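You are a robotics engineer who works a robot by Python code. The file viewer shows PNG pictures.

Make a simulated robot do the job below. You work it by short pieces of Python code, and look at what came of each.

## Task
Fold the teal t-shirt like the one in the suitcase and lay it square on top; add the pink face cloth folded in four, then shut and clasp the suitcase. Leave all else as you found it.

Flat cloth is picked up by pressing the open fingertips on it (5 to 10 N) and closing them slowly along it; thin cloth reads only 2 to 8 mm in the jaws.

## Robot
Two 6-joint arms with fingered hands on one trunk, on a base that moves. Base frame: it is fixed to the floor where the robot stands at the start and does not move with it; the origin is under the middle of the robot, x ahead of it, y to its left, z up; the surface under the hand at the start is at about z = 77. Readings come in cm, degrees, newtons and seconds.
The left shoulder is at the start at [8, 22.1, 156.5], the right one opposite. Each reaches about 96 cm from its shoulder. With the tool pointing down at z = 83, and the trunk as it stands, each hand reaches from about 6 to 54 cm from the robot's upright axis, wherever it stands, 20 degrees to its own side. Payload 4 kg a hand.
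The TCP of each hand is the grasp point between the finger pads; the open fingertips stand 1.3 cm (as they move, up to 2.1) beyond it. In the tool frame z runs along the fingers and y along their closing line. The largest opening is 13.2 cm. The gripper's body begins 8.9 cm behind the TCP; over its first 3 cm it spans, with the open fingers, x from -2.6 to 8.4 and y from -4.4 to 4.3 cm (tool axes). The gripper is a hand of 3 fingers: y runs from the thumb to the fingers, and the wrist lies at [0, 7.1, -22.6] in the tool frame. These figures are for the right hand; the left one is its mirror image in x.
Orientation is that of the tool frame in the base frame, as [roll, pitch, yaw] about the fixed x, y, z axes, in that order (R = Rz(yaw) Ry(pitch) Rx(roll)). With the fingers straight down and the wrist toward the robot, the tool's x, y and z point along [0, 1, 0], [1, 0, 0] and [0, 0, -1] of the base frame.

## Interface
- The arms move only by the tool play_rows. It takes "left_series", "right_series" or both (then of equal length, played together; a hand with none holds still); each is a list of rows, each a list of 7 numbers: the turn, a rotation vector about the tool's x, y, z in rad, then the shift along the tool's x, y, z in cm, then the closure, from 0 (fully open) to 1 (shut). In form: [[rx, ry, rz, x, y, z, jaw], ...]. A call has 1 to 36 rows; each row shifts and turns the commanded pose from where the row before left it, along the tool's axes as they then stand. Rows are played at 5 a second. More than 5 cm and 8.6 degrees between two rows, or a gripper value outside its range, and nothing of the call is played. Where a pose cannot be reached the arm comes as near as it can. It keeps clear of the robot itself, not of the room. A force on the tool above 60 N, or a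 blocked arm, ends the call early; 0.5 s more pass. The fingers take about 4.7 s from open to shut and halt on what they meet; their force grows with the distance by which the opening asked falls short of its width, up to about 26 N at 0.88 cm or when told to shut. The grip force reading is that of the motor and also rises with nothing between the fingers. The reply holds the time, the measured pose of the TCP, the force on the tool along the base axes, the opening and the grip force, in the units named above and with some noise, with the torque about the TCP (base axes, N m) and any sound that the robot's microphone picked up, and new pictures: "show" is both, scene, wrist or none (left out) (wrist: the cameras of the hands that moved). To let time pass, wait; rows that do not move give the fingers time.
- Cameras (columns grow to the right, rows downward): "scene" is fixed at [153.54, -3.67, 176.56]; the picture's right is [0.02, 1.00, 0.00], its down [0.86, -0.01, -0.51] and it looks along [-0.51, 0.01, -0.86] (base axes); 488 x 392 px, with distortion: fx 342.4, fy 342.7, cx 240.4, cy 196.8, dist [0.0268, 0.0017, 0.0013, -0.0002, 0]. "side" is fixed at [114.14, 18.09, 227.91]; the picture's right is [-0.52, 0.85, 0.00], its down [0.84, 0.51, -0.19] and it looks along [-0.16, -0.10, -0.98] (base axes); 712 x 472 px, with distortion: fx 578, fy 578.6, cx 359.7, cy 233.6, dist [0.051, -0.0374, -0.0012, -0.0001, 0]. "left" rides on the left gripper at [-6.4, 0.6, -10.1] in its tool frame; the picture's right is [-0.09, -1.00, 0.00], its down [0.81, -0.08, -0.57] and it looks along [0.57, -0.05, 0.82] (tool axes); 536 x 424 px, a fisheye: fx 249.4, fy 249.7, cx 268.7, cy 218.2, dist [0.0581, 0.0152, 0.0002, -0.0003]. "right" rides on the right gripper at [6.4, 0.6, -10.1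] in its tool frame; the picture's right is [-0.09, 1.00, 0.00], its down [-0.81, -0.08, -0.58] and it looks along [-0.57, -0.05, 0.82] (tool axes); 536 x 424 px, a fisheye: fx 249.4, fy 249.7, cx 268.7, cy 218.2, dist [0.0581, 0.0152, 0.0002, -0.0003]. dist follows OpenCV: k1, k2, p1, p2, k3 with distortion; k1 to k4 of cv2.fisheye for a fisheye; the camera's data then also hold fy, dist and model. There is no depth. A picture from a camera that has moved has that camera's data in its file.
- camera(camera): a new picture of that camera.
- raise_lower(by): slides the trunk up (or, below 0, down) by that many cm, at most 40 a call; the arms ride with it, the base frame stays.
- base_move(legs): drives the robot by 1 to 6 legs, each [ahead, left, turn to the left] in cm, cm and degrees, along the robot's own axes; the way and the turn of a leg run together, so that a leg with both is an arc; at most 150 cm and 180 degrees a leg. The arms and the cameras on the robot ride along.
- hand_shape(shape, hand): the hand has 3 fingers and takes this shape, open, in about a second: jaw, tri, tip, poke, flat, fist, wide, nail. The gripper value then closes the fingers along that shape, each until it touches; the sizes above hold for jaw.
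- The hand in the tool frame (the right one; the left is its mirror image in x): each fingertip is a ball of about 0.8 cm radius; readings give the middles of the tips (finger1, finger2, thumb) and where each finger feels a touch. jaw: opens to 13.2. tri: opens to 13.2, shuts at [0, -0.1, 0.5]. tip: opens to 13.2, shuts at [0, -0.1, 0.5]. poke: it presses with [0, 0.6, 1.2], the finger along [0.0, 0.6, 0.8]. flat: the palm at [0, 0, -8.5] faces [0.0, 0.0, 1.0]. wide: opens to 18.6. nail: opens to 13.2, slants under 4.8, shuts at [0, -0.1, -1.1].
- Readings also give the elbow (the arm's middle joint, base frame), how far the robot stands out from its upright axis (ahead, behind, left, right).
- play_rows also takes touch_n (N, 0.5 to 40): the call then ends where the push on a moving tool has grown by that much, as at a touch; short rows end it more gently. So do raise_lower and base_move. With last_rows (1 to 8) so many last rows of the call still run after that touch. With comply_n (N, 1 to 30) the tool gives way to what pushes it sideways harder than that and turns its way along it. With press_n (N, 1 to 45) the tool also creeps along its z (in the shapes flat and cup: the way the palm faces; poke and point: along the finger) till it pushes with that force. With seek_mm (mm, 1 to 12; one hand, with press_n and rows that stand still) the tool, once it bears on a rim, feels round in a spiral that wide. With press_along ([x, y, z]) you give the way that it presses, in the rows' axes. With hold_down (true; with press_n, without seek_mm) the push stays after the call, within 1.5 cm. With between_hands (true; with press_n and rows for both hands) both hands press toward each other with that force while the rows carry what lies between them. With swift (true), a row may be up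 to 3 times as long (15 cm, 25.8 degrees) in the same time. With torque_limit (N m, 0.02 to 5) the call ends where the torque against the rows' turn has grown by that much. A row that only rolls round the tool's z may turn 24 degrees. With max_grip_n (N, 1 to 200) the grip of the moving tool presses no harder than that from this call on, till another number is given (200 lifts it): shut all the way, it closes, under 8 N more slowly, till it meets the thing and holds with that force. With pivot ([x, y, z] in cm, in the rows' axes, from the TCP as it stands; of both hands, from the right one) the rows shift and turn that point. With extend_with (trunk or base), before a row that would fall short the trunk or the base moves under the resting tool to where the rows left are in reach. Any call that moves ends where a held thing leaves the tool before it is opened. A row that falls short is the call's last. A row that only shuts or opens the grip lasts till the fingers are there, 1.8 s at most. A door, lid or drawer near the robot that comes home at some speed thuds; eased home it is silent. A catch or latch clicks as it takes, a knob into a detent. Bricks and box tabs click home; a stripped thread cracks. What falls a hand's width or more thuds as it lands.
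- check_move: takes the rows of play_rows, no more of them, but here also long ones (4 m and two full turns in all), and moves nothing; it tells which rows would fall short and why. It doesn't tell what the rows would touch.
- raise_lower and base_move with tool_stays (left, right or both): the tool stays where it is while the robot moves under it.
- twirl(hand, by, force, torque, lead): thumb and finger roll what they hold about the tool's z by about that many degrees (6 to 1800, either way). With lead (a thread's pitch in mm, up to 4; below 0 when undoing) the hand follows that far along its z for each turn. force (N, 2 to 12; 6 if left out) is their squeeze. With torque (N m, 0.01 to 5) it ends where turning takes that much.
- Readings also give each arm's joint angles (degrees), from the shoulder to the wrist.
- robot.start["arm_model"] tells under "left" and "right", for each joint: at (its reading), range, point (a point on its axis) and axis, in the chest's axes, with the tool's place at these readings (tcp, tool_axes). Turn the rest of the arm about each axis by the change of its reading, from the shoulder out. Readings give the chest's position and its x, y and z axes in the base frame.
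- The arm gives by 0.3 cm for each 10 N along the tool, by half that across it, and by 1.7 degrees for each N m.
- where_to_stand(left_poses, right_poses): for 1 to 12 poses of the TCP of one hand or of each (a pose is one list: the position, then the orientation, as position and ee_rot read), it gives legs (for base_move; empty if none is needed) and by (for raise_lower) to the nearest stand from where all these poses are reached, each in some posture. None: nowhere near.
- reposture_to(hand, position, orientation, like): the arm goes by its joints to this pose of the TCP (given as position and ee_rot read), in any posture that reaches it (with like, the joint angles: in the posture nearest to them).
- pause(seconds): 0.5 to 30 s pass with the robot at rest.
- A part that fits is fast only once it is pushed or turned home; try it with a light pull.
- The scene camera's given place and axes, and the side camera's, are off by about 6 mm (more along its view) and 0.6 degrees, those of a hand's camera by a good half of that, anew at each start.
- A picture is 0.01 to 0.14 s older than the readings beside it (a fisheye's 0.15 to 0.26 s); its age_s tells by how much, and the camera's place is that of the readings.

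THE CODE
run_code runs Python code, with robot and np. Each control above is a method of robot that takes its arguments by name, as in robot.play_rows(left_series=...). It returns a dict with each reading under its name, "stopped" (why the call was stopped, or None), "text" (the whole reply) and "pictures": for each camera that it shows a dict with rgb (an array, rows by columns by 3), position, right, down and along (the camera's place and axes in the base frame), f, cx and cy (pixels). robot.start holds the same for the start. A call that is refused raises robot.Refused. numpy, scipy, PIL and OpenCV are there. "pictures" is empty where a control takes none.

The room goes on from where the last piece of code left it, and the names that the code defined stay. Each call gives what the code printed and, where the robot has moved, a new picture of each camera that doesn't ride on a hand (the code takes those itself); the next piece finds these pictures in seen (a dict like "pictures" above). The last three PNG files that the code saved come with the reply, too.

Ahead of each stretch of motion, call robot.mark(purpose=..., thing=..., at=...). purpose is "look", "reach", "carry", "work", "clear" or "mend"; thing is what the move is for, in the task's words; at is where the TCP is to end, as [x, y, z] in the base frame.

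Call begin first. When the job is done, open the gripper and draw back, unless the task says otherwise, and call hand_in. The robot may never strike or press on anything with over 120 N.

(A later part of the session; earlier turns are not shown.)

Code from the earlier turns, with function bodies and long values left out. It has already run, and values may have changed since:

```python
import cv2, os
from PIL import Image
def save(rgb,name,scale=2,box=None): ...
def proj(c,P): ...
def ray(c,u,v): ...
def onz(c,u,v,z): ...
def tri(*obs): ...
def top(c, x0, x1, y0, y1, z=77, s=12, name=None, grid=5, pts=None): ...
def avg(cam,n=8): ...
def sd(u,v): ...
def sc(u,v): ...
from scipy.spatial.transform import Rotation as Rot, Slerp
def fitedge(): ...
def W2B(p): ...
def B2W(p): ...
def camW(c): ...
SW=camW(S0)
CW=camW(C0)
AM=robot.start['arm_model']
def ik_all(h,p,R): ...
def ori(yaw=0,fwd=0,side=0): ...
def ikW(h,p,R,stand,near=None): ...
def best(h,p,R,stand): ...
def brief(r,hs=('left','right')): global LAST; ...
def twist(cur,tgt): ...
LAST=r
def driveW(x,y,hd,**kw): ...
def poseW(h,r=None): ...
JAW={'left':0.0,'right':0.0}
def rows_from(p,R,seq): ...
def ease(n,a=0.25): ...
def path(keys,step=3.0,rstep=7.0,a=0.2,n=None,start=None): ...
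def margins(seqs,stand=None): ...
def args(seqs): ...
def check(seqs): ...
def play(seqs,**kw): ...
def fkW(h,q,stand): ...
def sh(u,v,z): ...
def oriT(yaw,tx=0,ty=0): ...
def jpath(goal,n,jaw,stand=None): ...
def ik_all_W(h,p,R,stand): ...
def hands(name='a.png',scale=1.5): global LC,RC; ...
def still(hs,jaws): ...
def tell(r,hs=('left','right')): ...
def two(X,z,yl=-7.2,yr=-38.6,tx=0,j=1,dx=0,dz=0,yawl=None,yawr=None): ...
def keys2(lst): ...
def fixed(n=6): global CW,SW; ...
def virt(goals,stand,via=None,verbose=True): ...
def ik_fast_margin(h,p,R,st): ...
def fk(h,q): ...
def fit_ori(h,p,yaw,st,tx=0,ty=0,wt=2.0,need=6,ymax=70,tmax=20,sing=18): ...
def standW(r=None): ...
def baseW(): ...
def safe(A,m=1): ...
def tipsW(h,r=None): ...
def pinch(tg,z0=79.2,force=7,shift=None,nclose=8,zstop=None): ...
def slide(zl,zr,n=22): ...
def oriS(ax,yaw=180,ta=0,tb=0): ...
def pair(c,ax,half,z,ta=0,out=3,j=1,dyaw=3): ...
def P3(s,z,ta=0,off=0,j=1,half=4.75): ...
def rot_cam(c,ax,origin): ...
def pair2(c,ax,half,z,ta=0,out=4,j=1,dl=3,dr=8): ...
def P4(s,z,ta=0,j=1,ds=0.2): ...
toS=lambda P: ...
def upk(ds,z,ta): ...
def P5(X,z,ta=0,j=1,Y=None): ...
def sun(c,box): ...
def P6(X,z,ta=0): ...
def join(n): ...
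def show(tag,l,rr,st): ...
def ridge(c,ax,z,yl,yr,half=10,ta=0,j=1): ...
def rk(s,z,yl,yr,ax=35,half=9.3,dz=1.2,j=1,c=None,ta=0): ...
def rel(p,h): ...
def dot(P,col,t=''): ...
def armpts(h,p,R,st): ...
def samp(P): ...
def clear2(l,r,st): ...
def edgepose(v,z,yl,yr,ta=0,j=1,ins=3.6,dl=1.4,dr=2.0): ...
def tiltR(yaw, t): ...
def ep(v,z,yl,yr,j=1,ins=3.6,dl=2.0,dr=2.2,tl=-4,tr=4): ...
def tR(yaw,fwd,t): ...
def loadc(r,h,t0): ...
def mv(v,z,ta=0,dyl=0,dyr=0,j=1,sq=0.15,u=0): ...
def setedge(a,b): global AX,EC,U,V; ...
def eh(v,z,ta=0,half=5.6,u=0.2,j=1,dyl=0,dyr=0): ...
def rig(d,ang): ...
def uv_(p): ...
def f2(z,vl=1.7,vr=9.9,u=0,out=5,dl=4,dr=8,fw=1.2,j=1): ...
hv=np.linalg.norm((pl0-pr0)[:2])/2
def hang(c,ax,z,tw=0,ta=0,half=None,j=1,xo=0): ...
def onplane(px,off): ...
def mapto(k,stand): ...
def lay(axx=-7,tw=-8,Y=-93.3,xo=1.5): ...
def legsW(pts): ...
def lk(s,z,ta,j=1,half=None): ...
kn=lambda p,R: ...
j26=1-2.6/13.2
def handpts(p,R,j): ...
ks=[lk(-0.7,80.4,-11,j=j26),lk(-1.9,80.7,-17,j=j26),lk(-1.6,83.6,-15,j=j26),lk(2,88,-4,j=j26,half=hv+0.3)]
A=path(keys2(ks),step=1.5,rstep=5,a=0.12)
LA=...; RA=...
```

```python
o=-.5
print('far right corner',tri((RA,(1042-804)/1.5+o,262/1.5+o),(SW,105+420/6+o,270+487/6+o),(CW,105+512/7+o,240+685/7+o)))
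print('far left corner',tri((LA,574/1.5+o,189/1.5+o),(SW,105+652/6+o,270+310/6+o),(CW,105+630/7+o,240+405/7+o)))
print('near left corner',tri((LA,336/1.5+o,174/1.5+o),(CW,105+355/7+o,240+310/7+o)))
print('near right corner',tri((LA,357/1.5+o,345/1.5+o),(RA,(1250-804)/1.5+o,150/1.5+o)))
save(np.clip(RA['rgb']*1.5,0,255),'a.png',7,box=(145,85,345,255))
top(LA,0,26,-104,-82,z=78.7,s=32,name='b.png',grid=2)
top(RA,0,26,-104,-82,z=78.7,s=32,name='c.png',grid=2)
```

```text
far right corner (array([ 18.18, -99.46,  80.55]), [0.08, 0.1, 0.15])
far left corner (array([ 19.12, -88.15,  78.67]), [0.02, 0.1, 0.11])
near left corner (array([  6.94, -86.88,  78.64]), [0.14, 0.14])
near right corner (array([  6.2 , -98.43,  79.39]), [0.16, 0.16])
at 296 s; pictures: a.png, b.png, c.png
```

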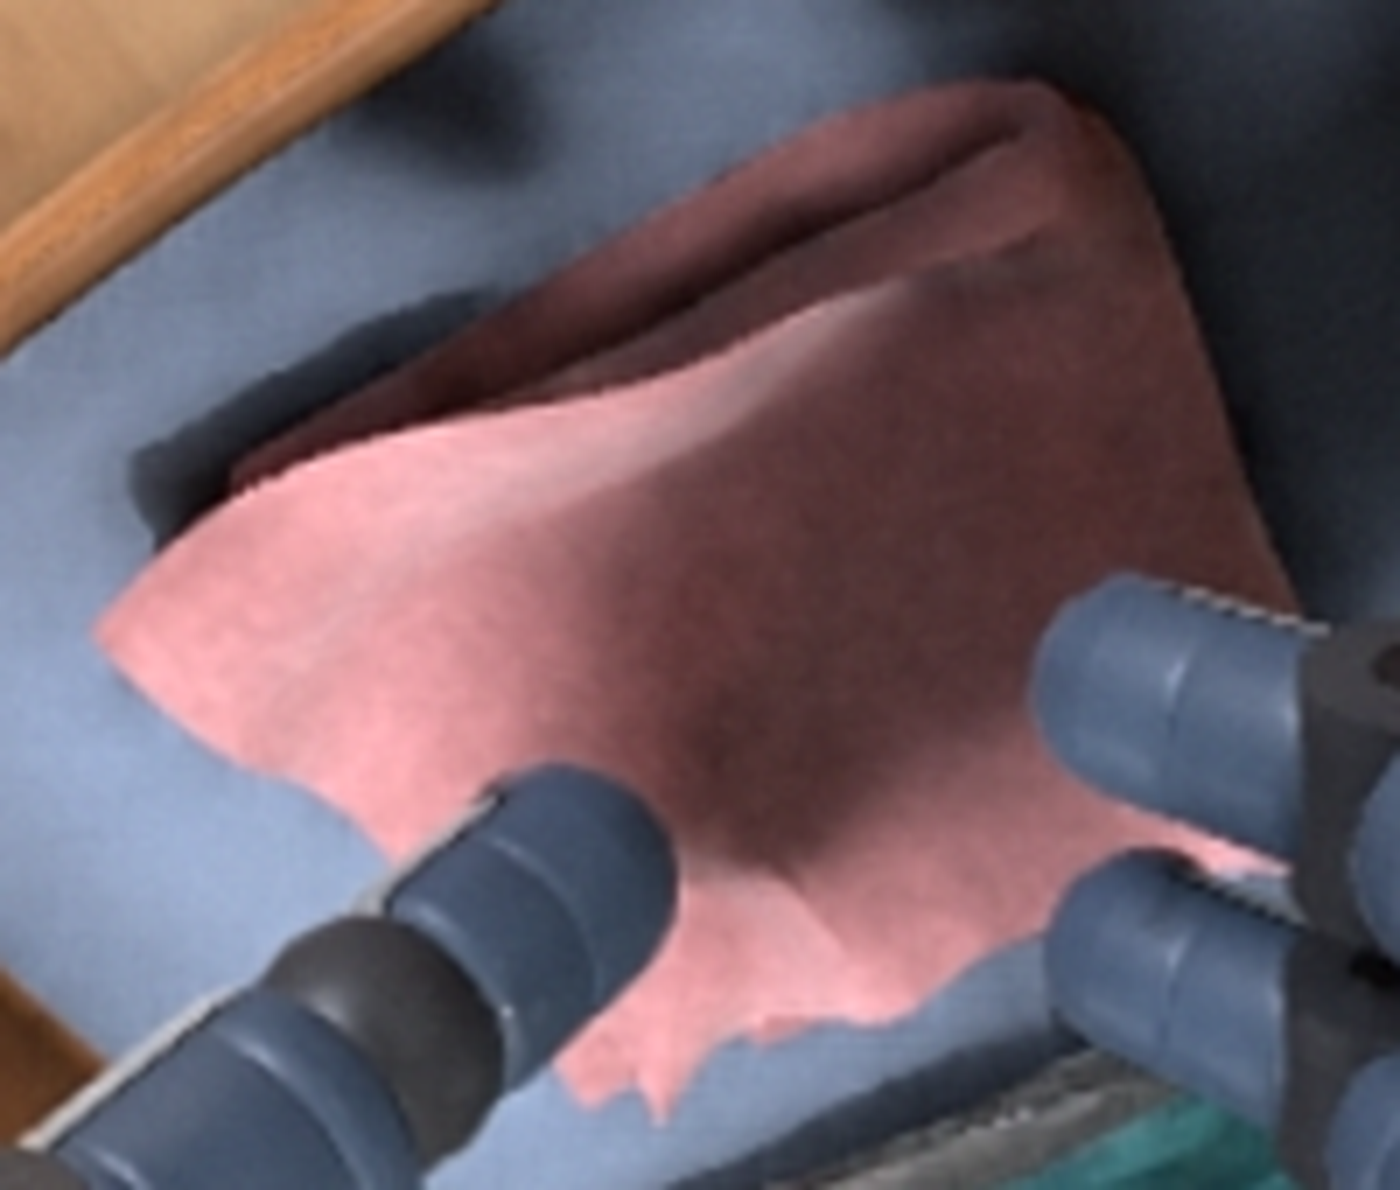

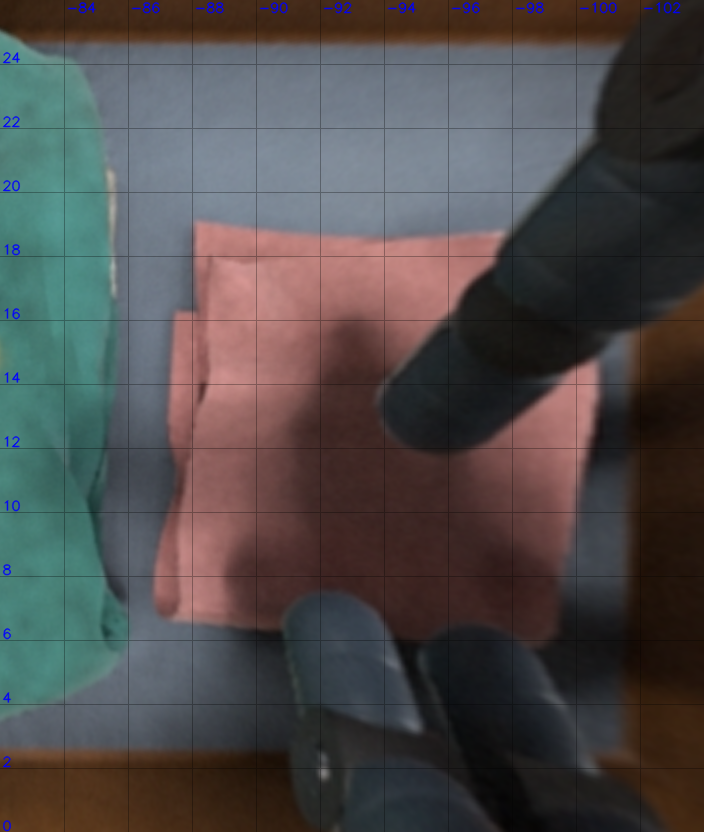

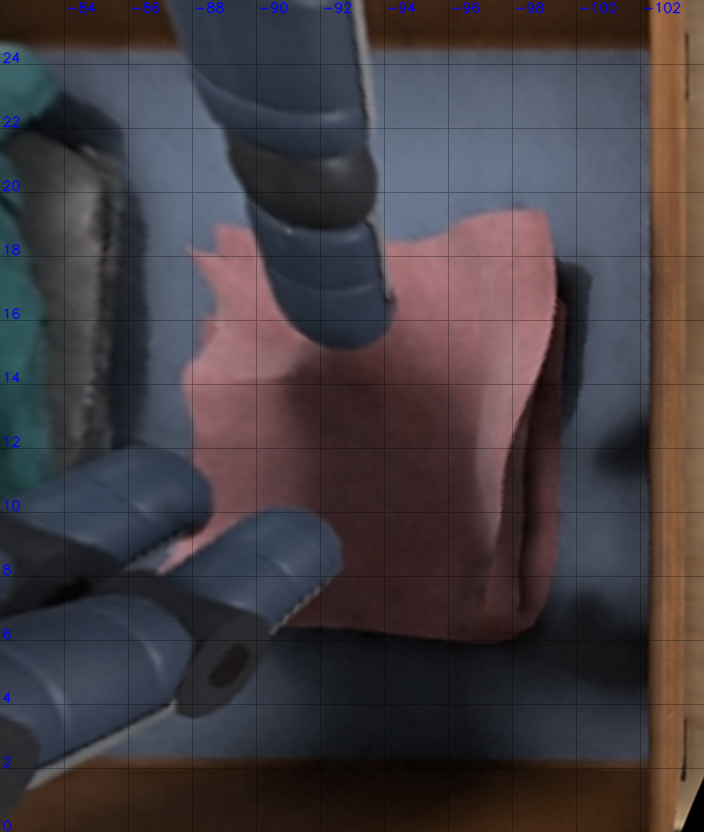

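```python
HG=np.array([25.8,85.9]); LL_=24.25
def lidP(th,a,b,Y):
    t=np.radians(th); return np.array([HG[0]-a*np.cos(t)+b*np.sin(t),Y,HG[1]+a*np.sin(t)+b*np.cos(t)])
def tiltX(phi,yaw=180): return Rot.from_euler('y',-phi,degrees=True).as_matrix()@ori(yaw)
print(tiltX(30)[:,2],lidP(100.5,LL_,0,0),lidP(100.5,LL_,2.5,0))
def strad(th,phi,Y=-76,op=4.0,amax=22.8,bmid=1.25):
    R=tiltX(phi); D=op+1.6; rel=np.radians(th+phi)
    mid=lidP(th,amax-abs(np.cos(rel))*D/2,bmid,Y)
    return (mid-0.45*R[:,2],R,1-op/13.2)
def anyik(h,p,R,st):
    x,y,hd,zc=st; Rz=Rot.from_euler('z',hd,degrees=True).as_matrix()
    return [(q.round().tolist(),round(float(g))) for q,g in ik_all(h,Rz.T@(np.asarray(p,float)-[x,y,zc]),Rz.T@R)]
st=standW()
for zc in (157,148):
  s=(st[0],st[1],st[2],zc)
  for th,phi in ((100.5,15),(100.5,25),(80,28),(60,33),(40,40),(20,47),(4,54)):
    p,R,j=strad(th,phi); q,g=best('left',p,R,s); print(zc,th,phi,p.round(1),None if q is None else q.round(),round(g))
print([ (k,[m['range'] for m in [AM['left']]][0][k]) for k in range(7)])
```

```text
[ 0.5        0.        -0.8660254] [ 30.21921149   0.         109.74393151] [ 32.67734876   0.         109.28834269]
157 100.5 15 [ 30.8 -76.  107.3] [ -17.   15.    0.   91.  -35.  -62. -138.] 34
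157 100.5 25 [ 30.7 -76.  106.9] [ -20.   10.    0.   92.  -47.  -54. -128.] 44
157 80 28 [ 23.  -76.  108.1] [ -28.    1.    0.  104.  -54.  -60. -123.] 43
157 60 33 [ 15.3 -76.  106.5] [ -40.   -8.    0.  108.  -66.  -66. -109.] 39
157 40 40 [  9.2 -76.  101.5] [-53. -12.   0.  99. -80. -74. -90.] 41
157 20 47 [  5.5 -76.   94.8] [-63.  -9.   0.  81. -89. -83. -72.] 32
157 4 54 [  4.3 -76.   88.9] [-67.  -1.   0.  55. -94. -91. -54.] 24
148 100.5 15 [ 30.8 -76.  107.3] [ -17.   18.    0.  101.  -32.  -73. -146.] 26
148 100.5 25 [ 30.7 -76.  106.9] [ -20.   13.    0.  104.  -41.  -65. -140.] 32
148 80 28 [ 23.  -76.  108.1] [ -28.    4.    0.  115.  -48.  -70. -136.] 32
148 60 33 [ 15.3 -76.  106.5] [ -40.   -5.    0.  120.  -61.  -73. -124.] 27
148 40 40 [  9.2 -76.  101.5] [ -53.  -12.    0.  115.  -76.  -77. -105.] 32
148 20 47 [  5.5 -76.   94.8] [-63. -13.   0. 100. -87. -83. -87.] 32
148 4 54 [  4.3 -76.   88.9] [-67. -10.   0.  82. -94. -90. -72.] 25
[(0, [-107.0, 107.0]), (1, [-66.0, 124.0]), (2, [0.0, 0.0]), (3, [2.0, 147.0]), (4, [-164.0, 164.0]), (5, [-115.0, 115.0]), (6, [-172.0, 172.0])]
at 296 s; pictures: none, as the robot has not moved
```

```python
import inspect
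fixed(6); hands()
save(SW['rgb'],'b.png',2); save(CW['rgb'],'c.png',2.5)
print(standW(), JAW)
print(SW['position'],CW['position'])
print(robot.start['arm_model']['left'])
```

```text
(np.float64(-33.961589732189104), np.float64(-65.05894882998393), -20.800000000000004, np.float64(157.03999999999996)) {'left': 0.803030303030303, 'right': 0.803030303030303}
[ 49.83624352 -66.20163252 227.91      ] [  37.40257981 -109.65481119  176.56      ]
{'at': [8.26, 19.36, 0.0, 55.24, -5.79, -114.06, -8.74], 'range': [[-107.0, 107.0], [-66.0, 124.0], [0.0, 0.0], [2.0, 147.0], [-164.0, 164.0], [-115.0, 115.0], [-172.0, 172.0]], 'point': [[7.51, 22.02, 10.41], [7.54, 22.02, 0.04], [11.26, 22.56, -10.56], [23.49, 24.33, -34.03], [32.95, 25.71, -40.56], [55.16, 28.93, -46.67], [50.69, 28.94, -52.06]], 'axis': [[-0.0029, -0.0004, 1.0], [0.1437, -0.9896, 0.0], [0.0, 0.0, 0.0], [0.1437, -0.9896, 0.0], [-0.9549, -0.1386, 0.2626], [0.1167, -0.9884, -0.0973], [0.6386, -0.0003, 0.7696]], 'slides': [False, False, False, False, False, False, False], 'tcp': [48.21, 28.94, -69.27], 'tool_axes': [[0.0002, 1.0, 0.0003], [1.0, -0.0002, 0.0055], [0.0055, 0.0003, -1.0]]}
at 296 s; pictures: a.png, b.png, c.png
```

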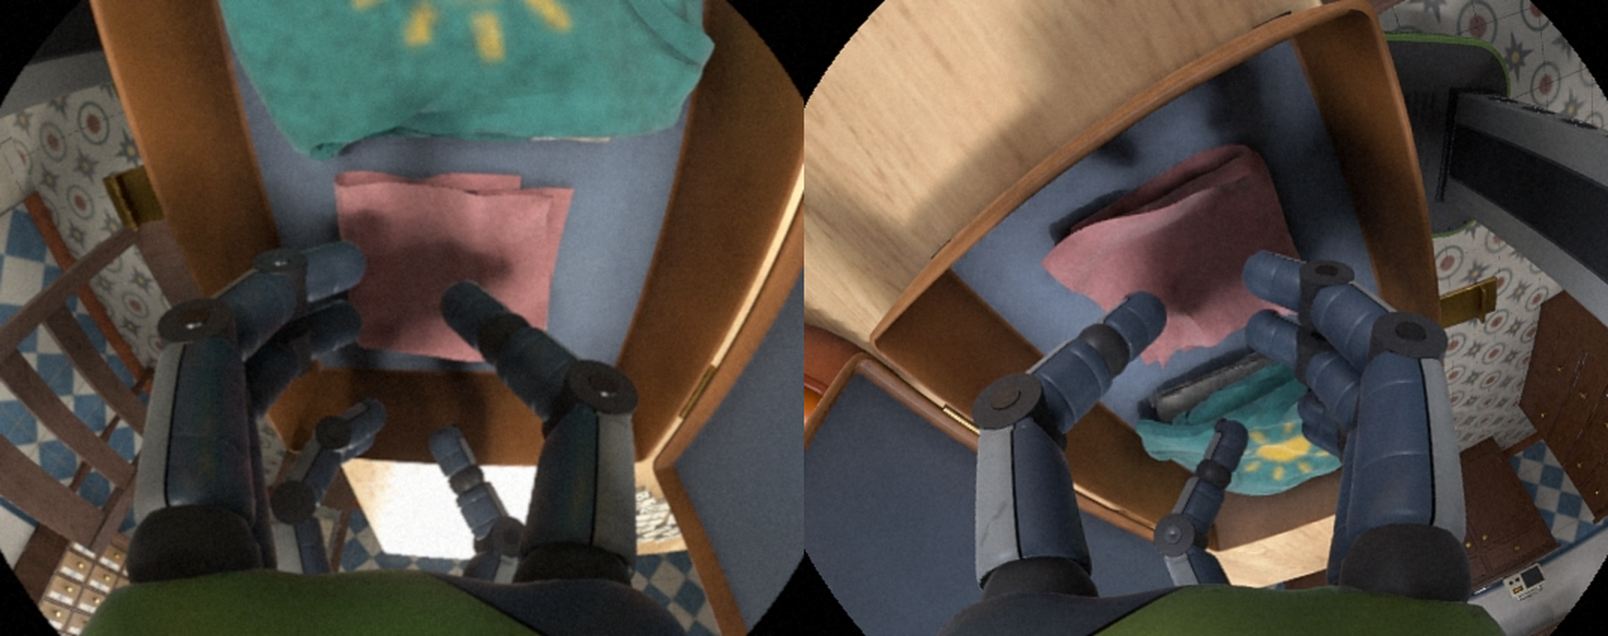

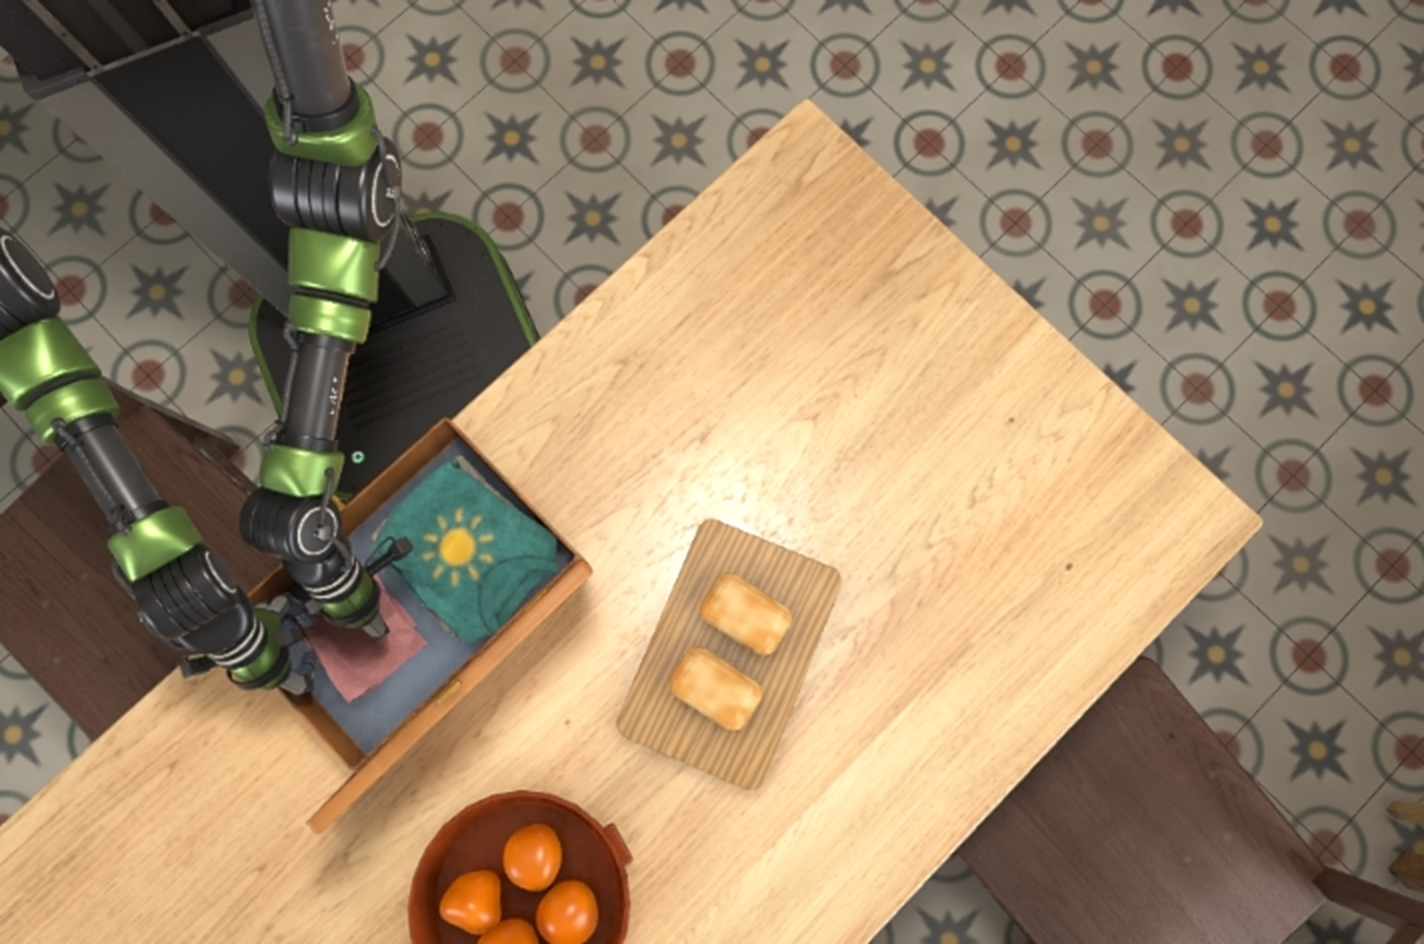

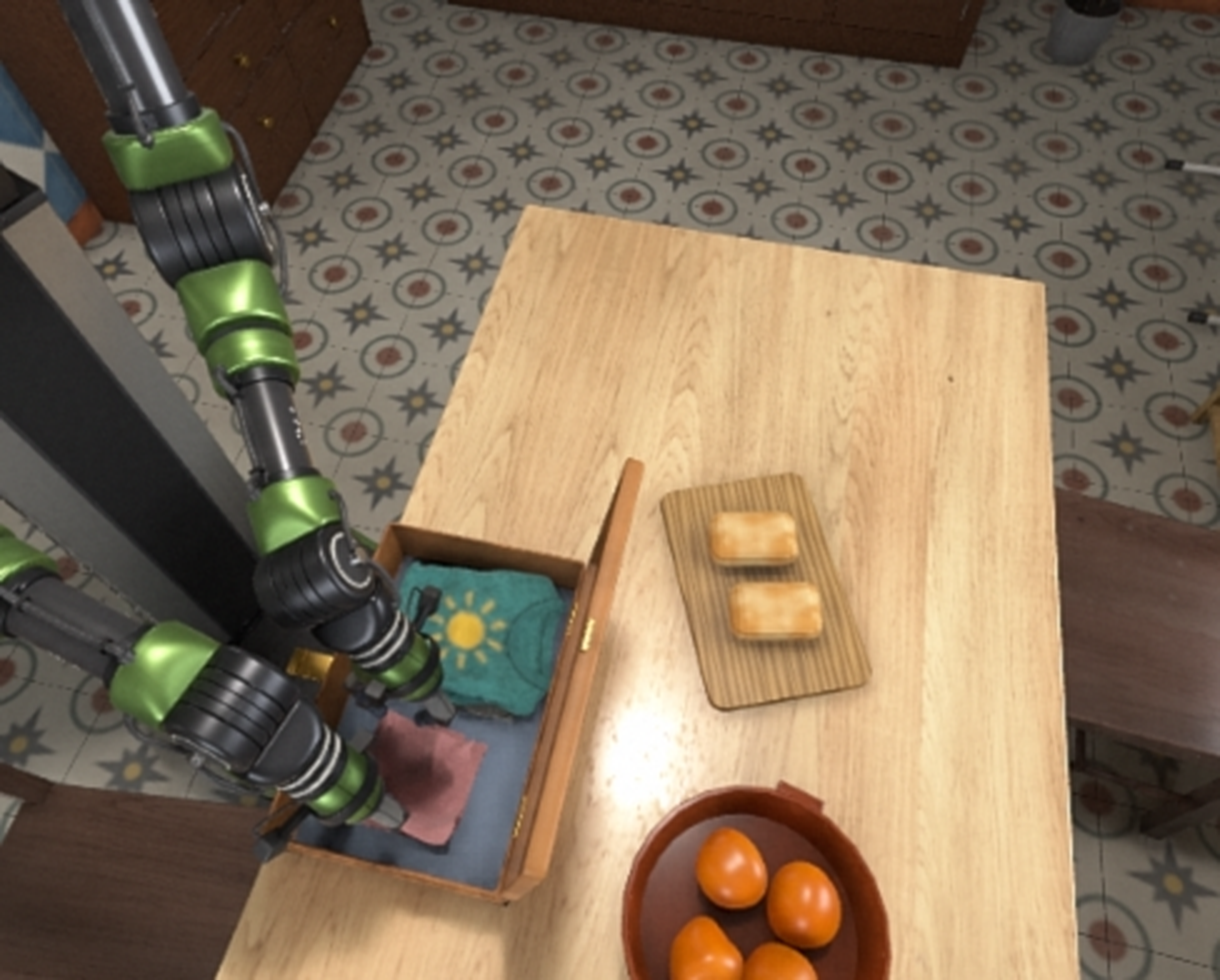

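```python
J=lambda op:1-op/13.2
def hasp_pose(al,phi,r=4.4,off=1.3,op=6.0,Y=-85.5,yaw=180):
    """two fingertips under the hasp at angle al (0 = sticking out, 90 = up)"""
    a=np.radians(al); d=np.array([-np.cos(a),0,np.sin(a)]); n=np.array([-np.sin(a),0,-np.cos(a)])
    tip=np.array([1.3,Y,83.1])+r*d+off*n
    R=tiltX(phi,yaw); return (tip-R@np.array([0,0.8+op/2,0.5]),R,J(op))
wait=(np.array([-4,-98,95.]),ori(152),J(5))
hold=(np.array([9,-96,89.7]),ori(155),J(5))
Ls=[(np.array([15,-82,104.]),tiltX(10,176),J(4)),(np.array([24,-77,114.]),tiltX(18),J(4))]+[strad(*k) for k in[(100.5,20),(80,28),(60,33),(40,40),(20,47),(4,54)]]+[hasp_pose(0,54),hasp_pose(45,54),hasp_pose(90,54)]
Rs=[(np.array([13.2,-97.3,80]),ori(156),J(5)),(np.array([9,-97.5,92]),ori(155),J(5))]+[wait]*6+[hold]*3
for l,r in zip(Ls,Rs): print(l[0].round(1),r[0].round(1),clear2(l,r,standW()))
margins({'left':Ls,'right':Rs}); check({'left':Ls,'right':Rs})
print(LAST['text'])
```

```text
[ 15. -82. 104.] [ 13.2 -97.3  80. ] (42, 26, np.float64(20.4), np.float64(24.5))
[ 24. -77. 114.] [  9.  -97.5  92. ] (33, 12, np.float64(26.8), np.float64(23.1))
[ 30.8 -76.  107.1] [ -4. -98.  95.] (38, 9, np.float64(32.1), np.float64(34.9))
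[ 23.  -76.  108.1] [ -4. -98.  95.] (42, 9, np.float64(25.9), np.float64(34.9))
[ 15.3 -76.  106.5] [ -4. -98.  95.] (39, 9, np.float64(20.5), np.float64(34.9))
[  9.2 -76.  101.5] [ -4. -98.  95.] (41, 9, np.float64(18.5), np.float64(34.9))
[  5.5 -76.   94.8] [ -4. -98.  95.] (32, 9, np.float64(21.6), np.float64(34.9))
[  4.3 -76.   88.9] [ -4. -98.  95.] (24, 9, np.float64(27.4), np.float64(34.9))
[ -1.3 -85.5  85.2] [  9.  -96.   89.7] (-99, 17, None, None)
[ -0.9 -85.5  88.7] [  9.  -96.   89.7] (13, 17, np.float64(15.8), np.float64(24.1))
[  1.8 -85.5  90.9] [  9.  -96.   89.7] (20, 17, np.float64(17.2), np.float64(24.1))
left 11 margins [42, 33, 38, 42, 39, 41, 32, 24, -99, 13, 20]
   max joint step [13. 26.  0. 40. 14. 16. 19.] end q [-71.  14.   0.  39. -92. -94. -53.]
right 11 margins [26, 12, 9, 9, 9, 9, 9, 9, 17, 17, 17]
   max joint step [ 7. 20.  0. 41. 11. 25. 14.] end q [ -14.    0.    0.   84.  -16.  -46. -155.]
n 11 max step [(np.float64(17.79), np.float64(18.9)), (np.float64(14.18), np.float64(7.6))]
left hand would fall short: row 9 (row 9: the arm is stretched; short by 4.5 cm and 0.0 degrees; another posture of the arm reaches the last pose; with extend_with the robot looks for a place from which the rows are in reach)
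left fingertips at the last pose, as now bent (base frame): [[119.6, -33.5, 88.8], [121.9, -34.1, 88.8], [121.4, -31.4, 92.4]]
right fingertips at the last pose, as now bent (base frame): [[132.5, -30.8, 89.3], [130.6, -29.3, 89.3], [134.3, -26.6, 89.4]]
clock: 296.4
left_position: [126.44, -24.57, 88.01]
left_ee_rot: [174.2, -6.7, -24.3]
left_ft_force: [-0.6, -0.5, -0.4]
left_wrist_torque: [0.08, -0.11, 0.04]
left_gripper_width: 2.68
left_grip_force: 0.1
left_shape: jaw
left_fingertips: [[-1.26, 2.12, 0.41], [1.23, 2.11, 0.51], [-0.04, -2.16, 0.43]]
left_joint angles: [-35.1, 15.2, 0.0, 62.5, -25.3, -51.0, -121.2]
left_elbow: [91.3, -39.3, 122.2]
right_position: [134.41, -27.42, 87.97]
right_ee_rot: [174.5, 5.3, -38.1]
right_ft_force: [-0.4, -0.1, -0.4]
right_wrist_torque: [0.03, -0.08, -0.01]
right_gripper_width: 2.68
right_grip_force: 0.1
right_shape: jaw
right_fingertips: [[1.21, 2.07, 0.5], [-1.22, 2.09, 0.49], [-0.02, -2.23, 0.45]]
right_joint angles: [-8.3, 5.3, 0.0, 75.5, -3.5, -46.0, -164.9]
right_elbow: [118.2, -62.5, 120.4]
left joints allow a turn about the tool's z of: [30.0, -30.0]
right joints allow a turn about the tool's z of: [40.0, 0.0]
trunk travel left (down, up): [-82.6, 1.4]
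robot x, y, heading: [92.47, -63.75, 55.4]
stands out: [60.0, 29.0, 32.0, 30.0]
chest position: [92.58, -62.8, 157.34]
chest axes: [[0.5665, 0.824, -0.0023], [-0.824, 0.5665, 0.0005], [0.0017, 0.0016, 1.0]]
at 296 s; pictures: scene, side
```

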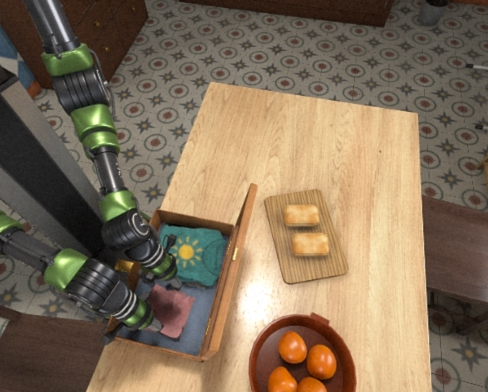

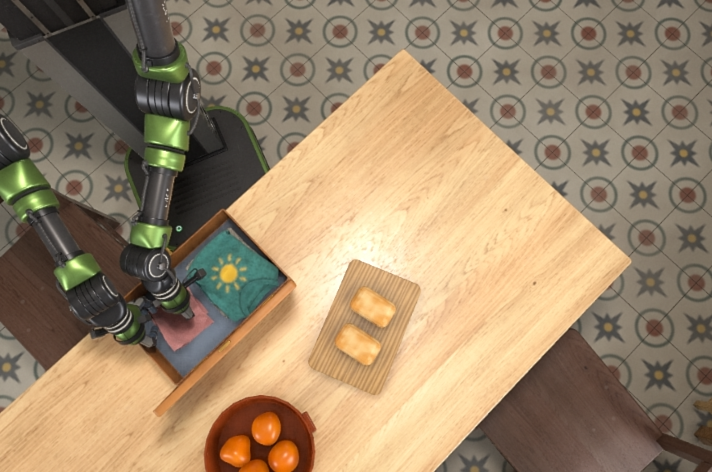

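```python
pat=(np.array([13.2,-97.3,79.8]),ori(156),J(5))
r1=path({'right':[(np.array([12.9,-97.3,83.5]),ori(156),J(4.6)),pat]},n=7,a=0.35)['right']
wait=(np.array([-3.5,-98,95.]),ori(151),J(5))
r2=path({'right':[(np.array([12.8,-97.3,85.]),ori(156),J(5)),(np.array([8,-97.6,92.]),ori(154),J(5)),wait]},n=14,a=0.3,start={'right':pat})['right']
Rseq=r1+[pat]+r2
pre=(np.array([29.0,-76,114.]),tiltX(16),J(7))
Lseq=path({'left':[(np.array([13,-84,99.]),tiltX(7,174),J(3.5)),(np.array([20,-78.5,111.]),tiltX(13,178),J(5.5)),pre]},n=len(Rseq),a=0.25)['left']
S={'left':Lseq,'right':Rseq}
margins(S); check(S)
print([clear2(l,r,standW())[2] for l,r in zip(Lseq,Rseq)])
if safe(S):
    robot.mark(purpose='reach',thing='suitcase lid (right hand pats the pink face cloth flat on the way out)',at=W2B(pre[0]).tolist())
    r=play(S); hands(); fixed(6); save(SW['rgb'],'b.png',3,(80,180,380,440)); save(CW['rgb'],'c.png',4,(80,160,320,392))
```

```text
left 22 margins [50, 50, 50, 50, 50, 50, 48, 45, 44, 42, 41, 40, 38, 36, 35, 33, 32, 31, 30, 29, 29, 29]
   max joint step [2. 1. 0. 5. 2. 3. 2.] end q [ -19.   14.    0.  102.  -34.  -71. -143.]
right 22 margins [7, 9, 12, 16, 21, 24, 27, 27, 25, 22, 20, 17, 16, 15, 14, 13, 13, 12, 12, 11, 11, 11]
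   max joint step [1. 3. 0. 7. 5. 5. 4.] end q [  -7.  -19.    0.  110.  -12.  -53. -161.]
n 22 max step [(np.float64(2.22), np.float64(2.6)), (np.float64(2.57), np.float64(2.1))]
every row is in reach
left fingertips at the last pose, as now bent (base frame): [[116.7, -5.9, 113.0], [119.0, -6.5, 113.0], [118.8, -2.2, 114.2]]
right fingertips at the last pose, as now bent (base frame): [[131.3, -43.4, 94.6], [129.5, -41.8, 94.6], [133.4, -39.4, 94.7]]
[np.float64(11.9), np.float64(11.4), np.float64(11.3), np.float64(11.7), np.float64(12.9), np.float64(14.4), np.float64(15.4), np.float64(16.2), np.float64(17.8), np.float64(19.4), np.float64(20.8), np.float64(21.9), np.float64(22.8), np.float64(23.6), np.float64(24.2), np.float64(25.2), np.float64(26.6), np.float64(28.3), np.float64(30.0), np.float64(31.4), np.float64(32.5), np.float64(33.1)]
t 301.4 stopped: None
  left W [ 28.93 -76.   114.07] z [ 0.28 -0.   -0.96] yaw -180.0 F [-0.6 -0.  -1. ] w 6.88 g 0.0 q [ -19   14    0  102  -34  -71 -143]
  right W [ -3.54 -97.97  95.06] z [-0.  0. -1.] yaw 151.1 F [ 0.2  0.6 -0.7] w 4.92 g 0.0 q [  -7  -19    0  110  -12  -53 -161]
  > left joints allow a turn about the tool's z of: [20.0, -70.0]
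  > right joints allow a turn about the tool's z of: [100.0, 0.0]
at 301 s; pictures: scene, side, a.png, b.png, c.png
```

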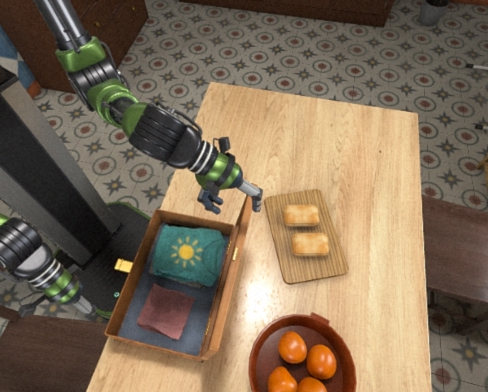

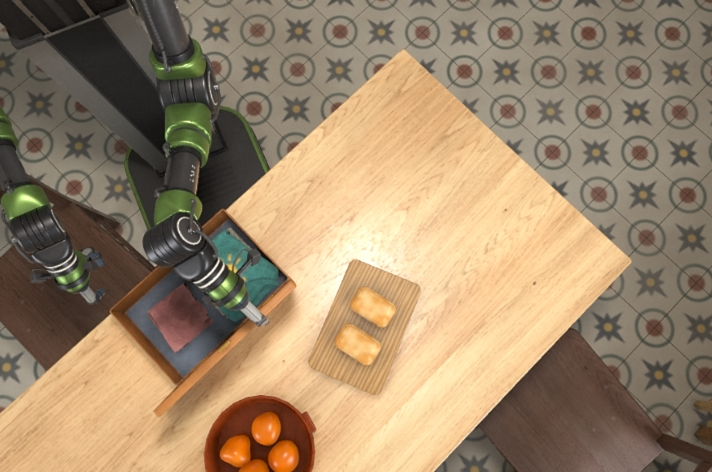

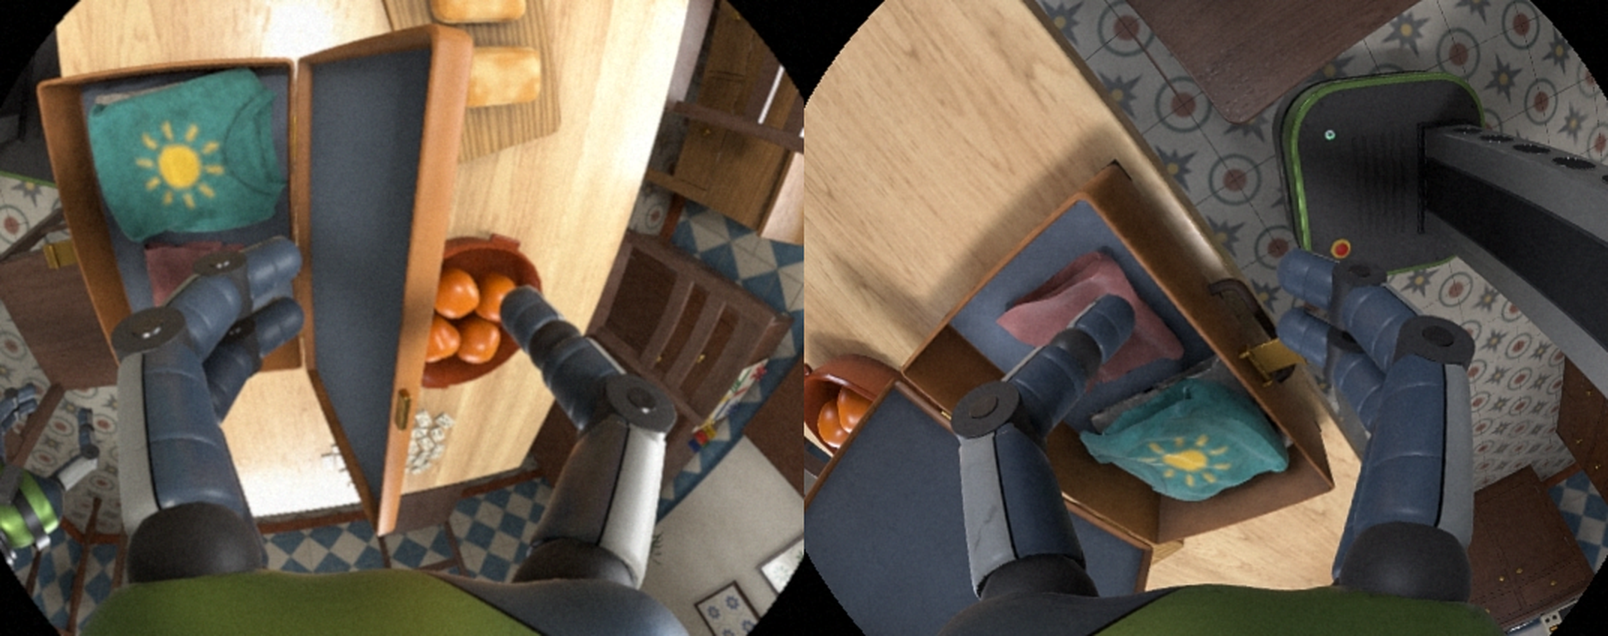

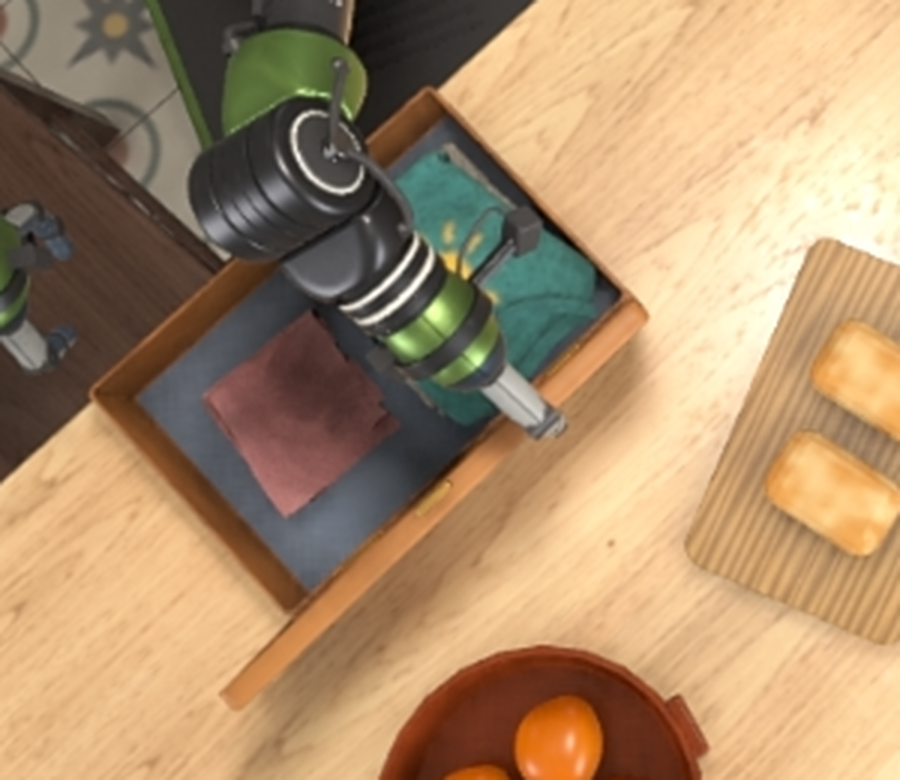

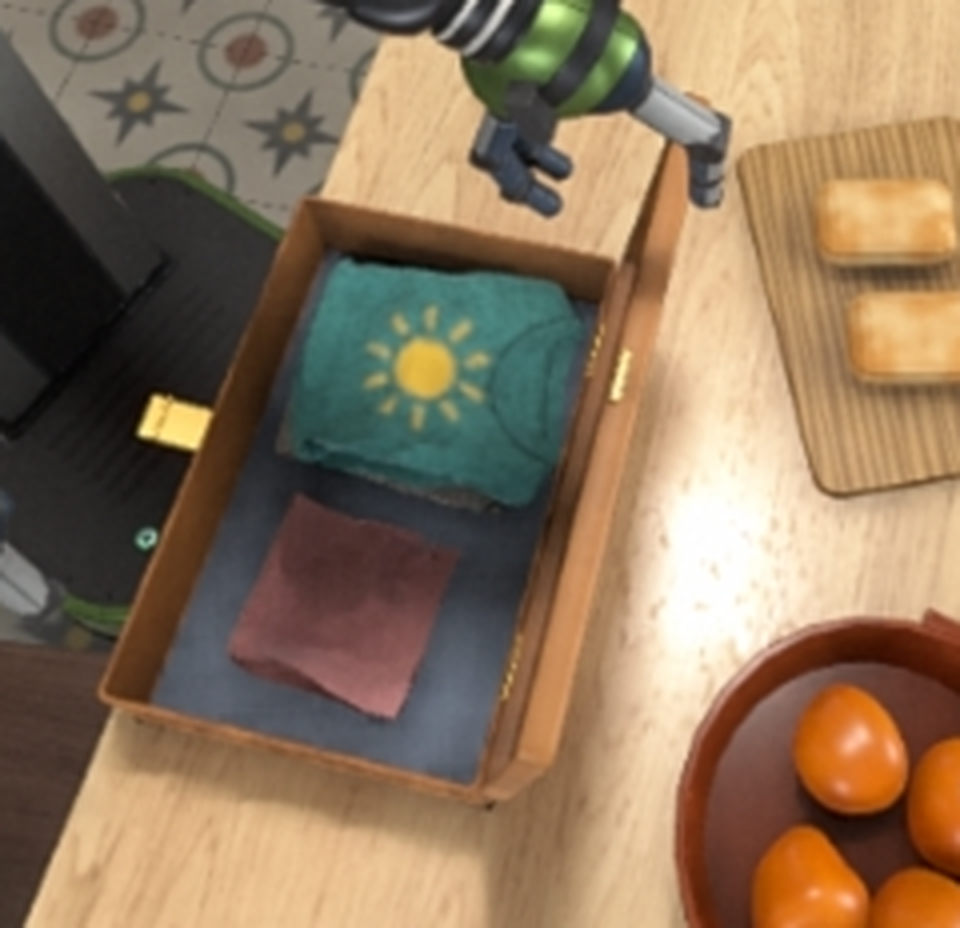

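```python
LC=camW(avg('left',6)); RC=camW(avg('right',6))
def over(c,polys,name,s,box,gam=1.0):
    x0,y0,x1,y1=box; im=np.clip(c['rgb'],0,255).astype(np.float32)[y0:y1,x0:x1]
    im=(255*(im/255)**gam).astype(np.uint8); im=cv2.resize(im,None,fx=s,fy=s,interpolation=cv2.INTER_CUBIC)
    for P in polys:
        P=np.array(P,float)
        Q=np.vstack([np.linspace(P[i],P[i+1],12) for i in range(len(P)-1)]) if len(P)>1 else P
        for u,v in proj(c,Q): cv2.circle(im,(int((u+.5-x0)*s),int((v+.5-y0)*s)),2,(0,255,255),-1)
    Image.fromarray(im).save(name)
th=100.5
polys=[[lidP(th,24.25,b,-66.9),lidP(th,24.25,b,-103.3)] for b in(0,2.5)]+[[lidP(th,0,0,-66.9),lidP(th,24.25,0,-66.9)],[(25.6,-66.9,85.7),(1.2,-66.9,85.7),(1.2,-103.3,85.7),(25.6,-103.3,85.7),(25.6,-66.9,85.7)],[(1.3,-84,83.1),(-4.3,-84,83.3),(-4.3,-87,83.3),(1.3,-87,83.1)]]
over(LC,polys,'a.png',3,(0,0,400,400))
over(RC,[],'b.png',9,(250,165,360,275),0.7)
over(LC,[],'c.png',12,(240,240,300,305),0.8)
```

```text
at 301 s; pictures: a.png, b.png, c.png
```

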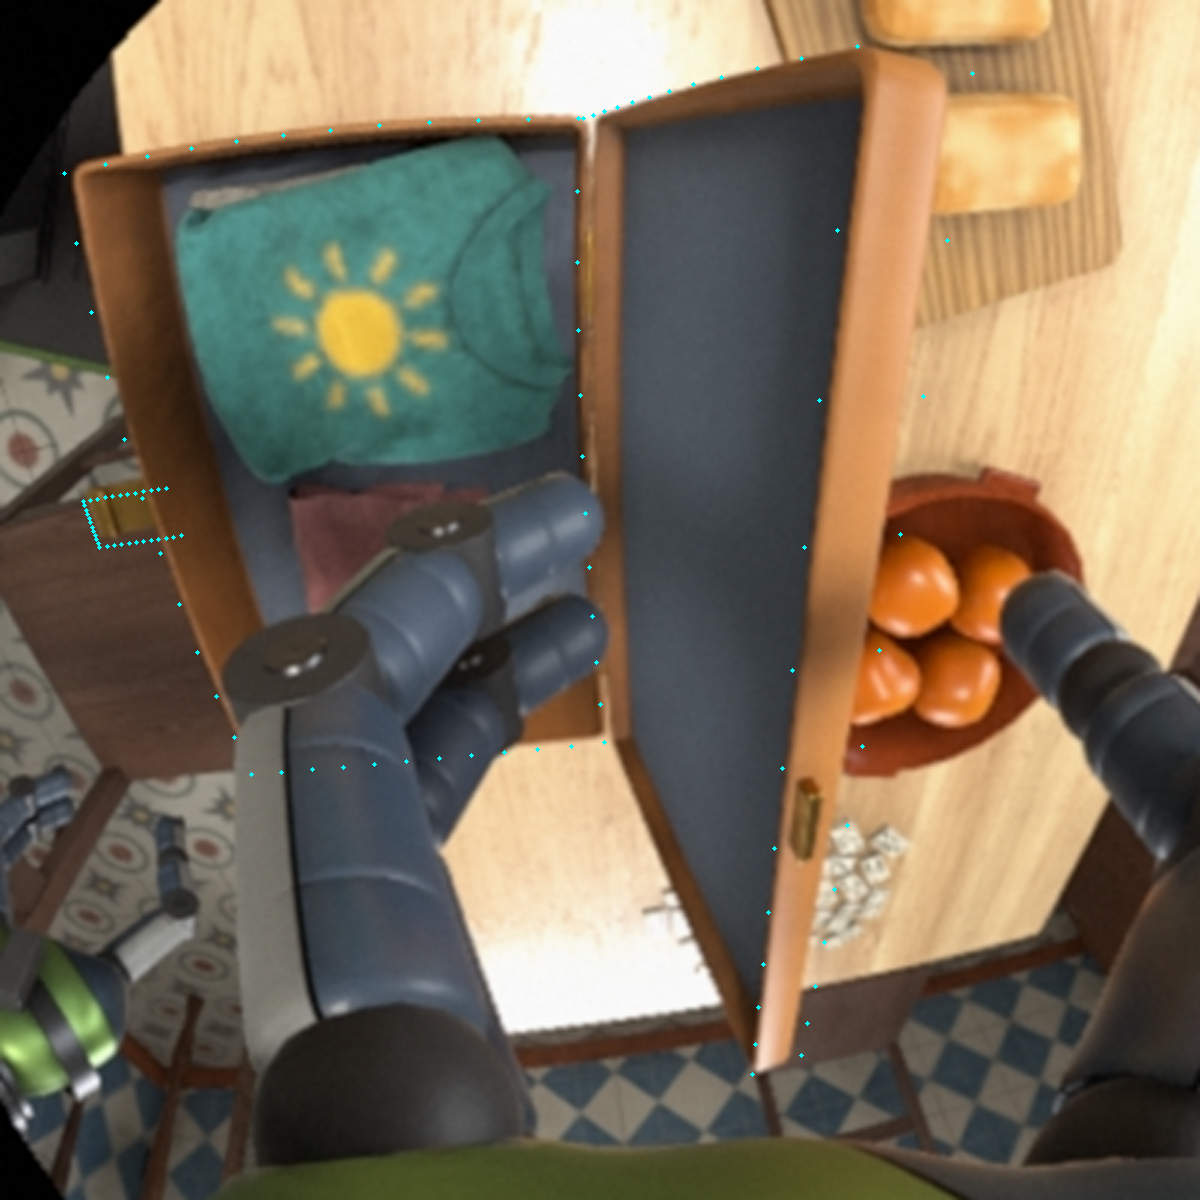

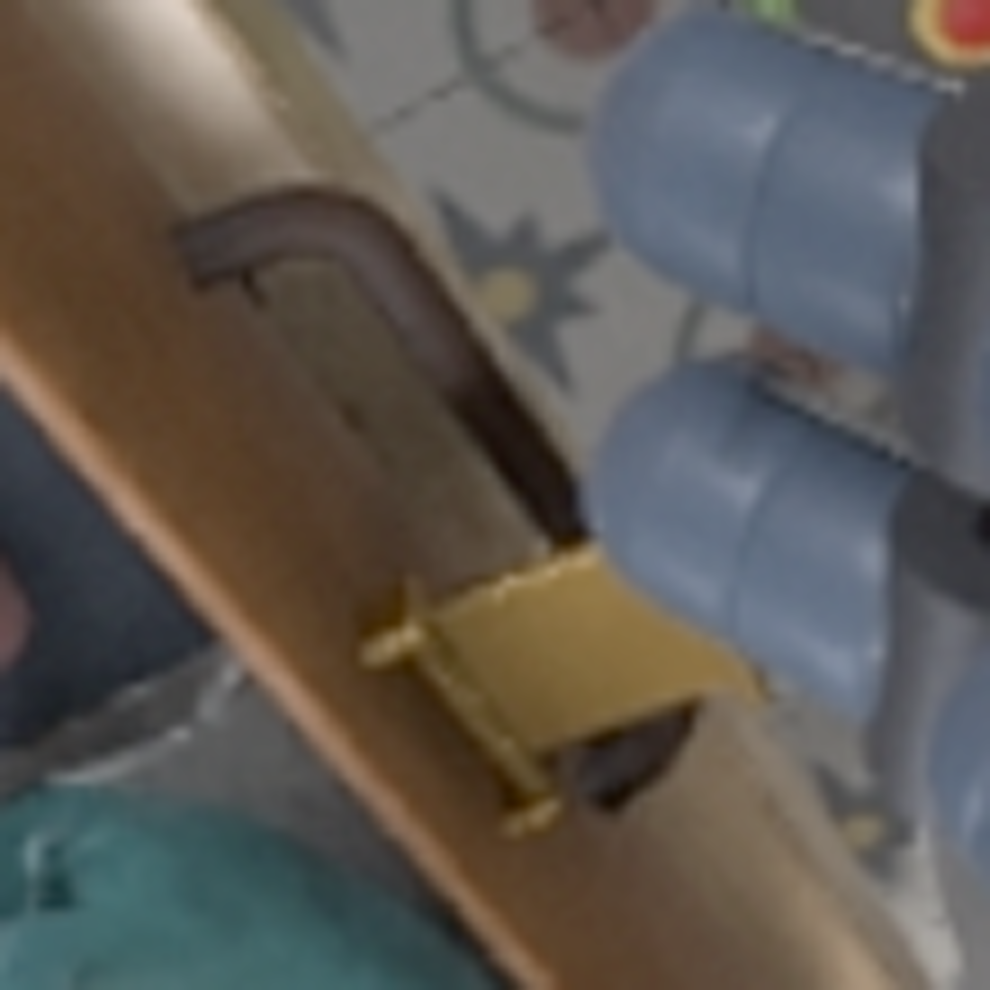

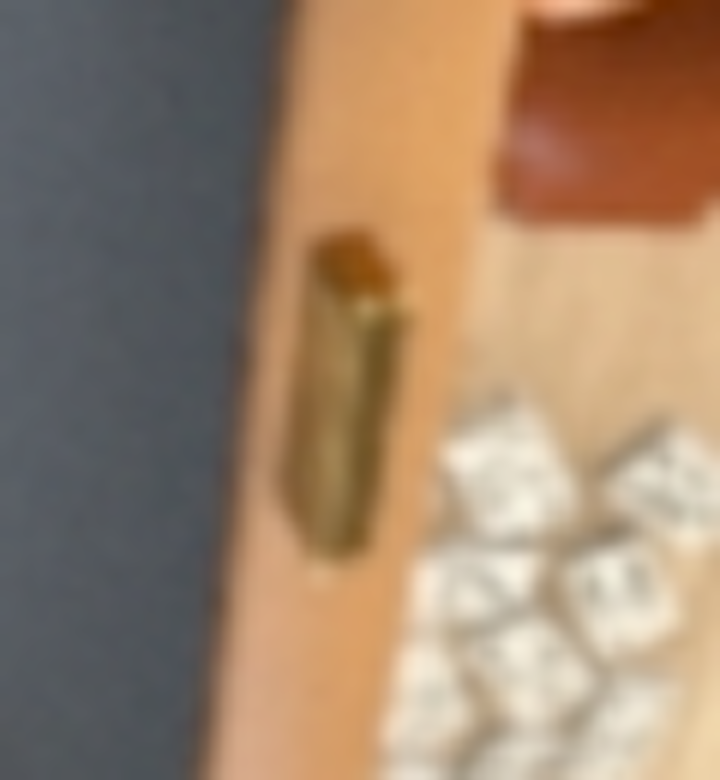

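```python
HG=(25.9,85.9)
st=lambda th,phi,op=3.8,amax=23.0:strad(th,phi,Y=-76,op=op,amax=amax,bmid=1.05)
ks=[(np.array([30.6,-76,110.5]),tiltX(15),J(5.2)),st(100.3,15,4.2),st(93,19),st(86,23),st(78,27)]
for k in ks: print(k[0].round(1), [ (k[0]+k[1]@np.array([0,s*(0.8+(1-k[2])*6.6),0.5]))[[0,2]].round(1) for s in(1,-1)])
S=path({'left':ks},step=1.4,rstep=4,a=0.25)
margins(S); check(S)
robot.mark(purpose='work',thing='suitcase lid',at=W2B(ks[-1][0]).tolist())
r=play(S); tell(r,('left',)); hands(); fixed(4); save(CW['rgb'],'c.png',4,(80,160,320,392))
```

```text
[ 30.6 -76.  110.5] [array([ 27.4, 109.1]), array([ 34. , 110.9])]
[ 30.7 -76.  107.6] [array([ 28. , 106.3]), array([ 33.6, 107.8])]
[ 28.  -76.  108.2] [array([ 25.6, 106.9]), array([ 30.7, 108.6])]
[ 25.2 -76.  108.5] [array([ 22.9, 106.9]), array([ 27.9, 109. ])]
[ 22.1 -76.  108.3] [array([ 19.9, 106.7]), array([ 24.7, 109.1])]
left 14 margins [29, 29, 30, 30, 32, 33, 34, 36, 38, 41, 43, 42, 42, 41]
   max joint step [2. 3. 0. 4. 3. 2. 3.] end q [ -29.    0.    0.  105.  -53.  -62. -124.]
n 14 max step [(np.float64(1.69), np.float64(2.0))]
every row is in reach
left fingertips at the last pose, as now bent (base frame): [[114.6, -14.2, 105.9], [116.9, -14.8, 105.9], [117.6, -7.0, 109.9]]
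t 305.2 stopped: None
  left W [ 22.13 -76.05 108.24] z [ 0.46  0.01 -0.89] yaw 179.9 F [ 1.1  0.3 -2. ] w 3.84 g 0.1 q [ -29    0    0  105  -53  -62 -123]
  > left joints allow a turn about the tool's z of: [30.0, -80.0]
t 305.2 stopped: None
  left W [ 22.13 -76.05 108.24] z [ 0.46  0.01 -0.89] yaw 179.9 F [ 1.1  0.3 -2. ] w 3.84 g 0.1 q [ -29    0    0  105  -53  -62 -123]
   left {'fingertips': [[-1.13, 2.74, 0.48], [1.33, 2.69, 0.51], [-0.01, -2.85, 0.37]]}
at 305 s; pictures: scene, side, a.png, c.png
```

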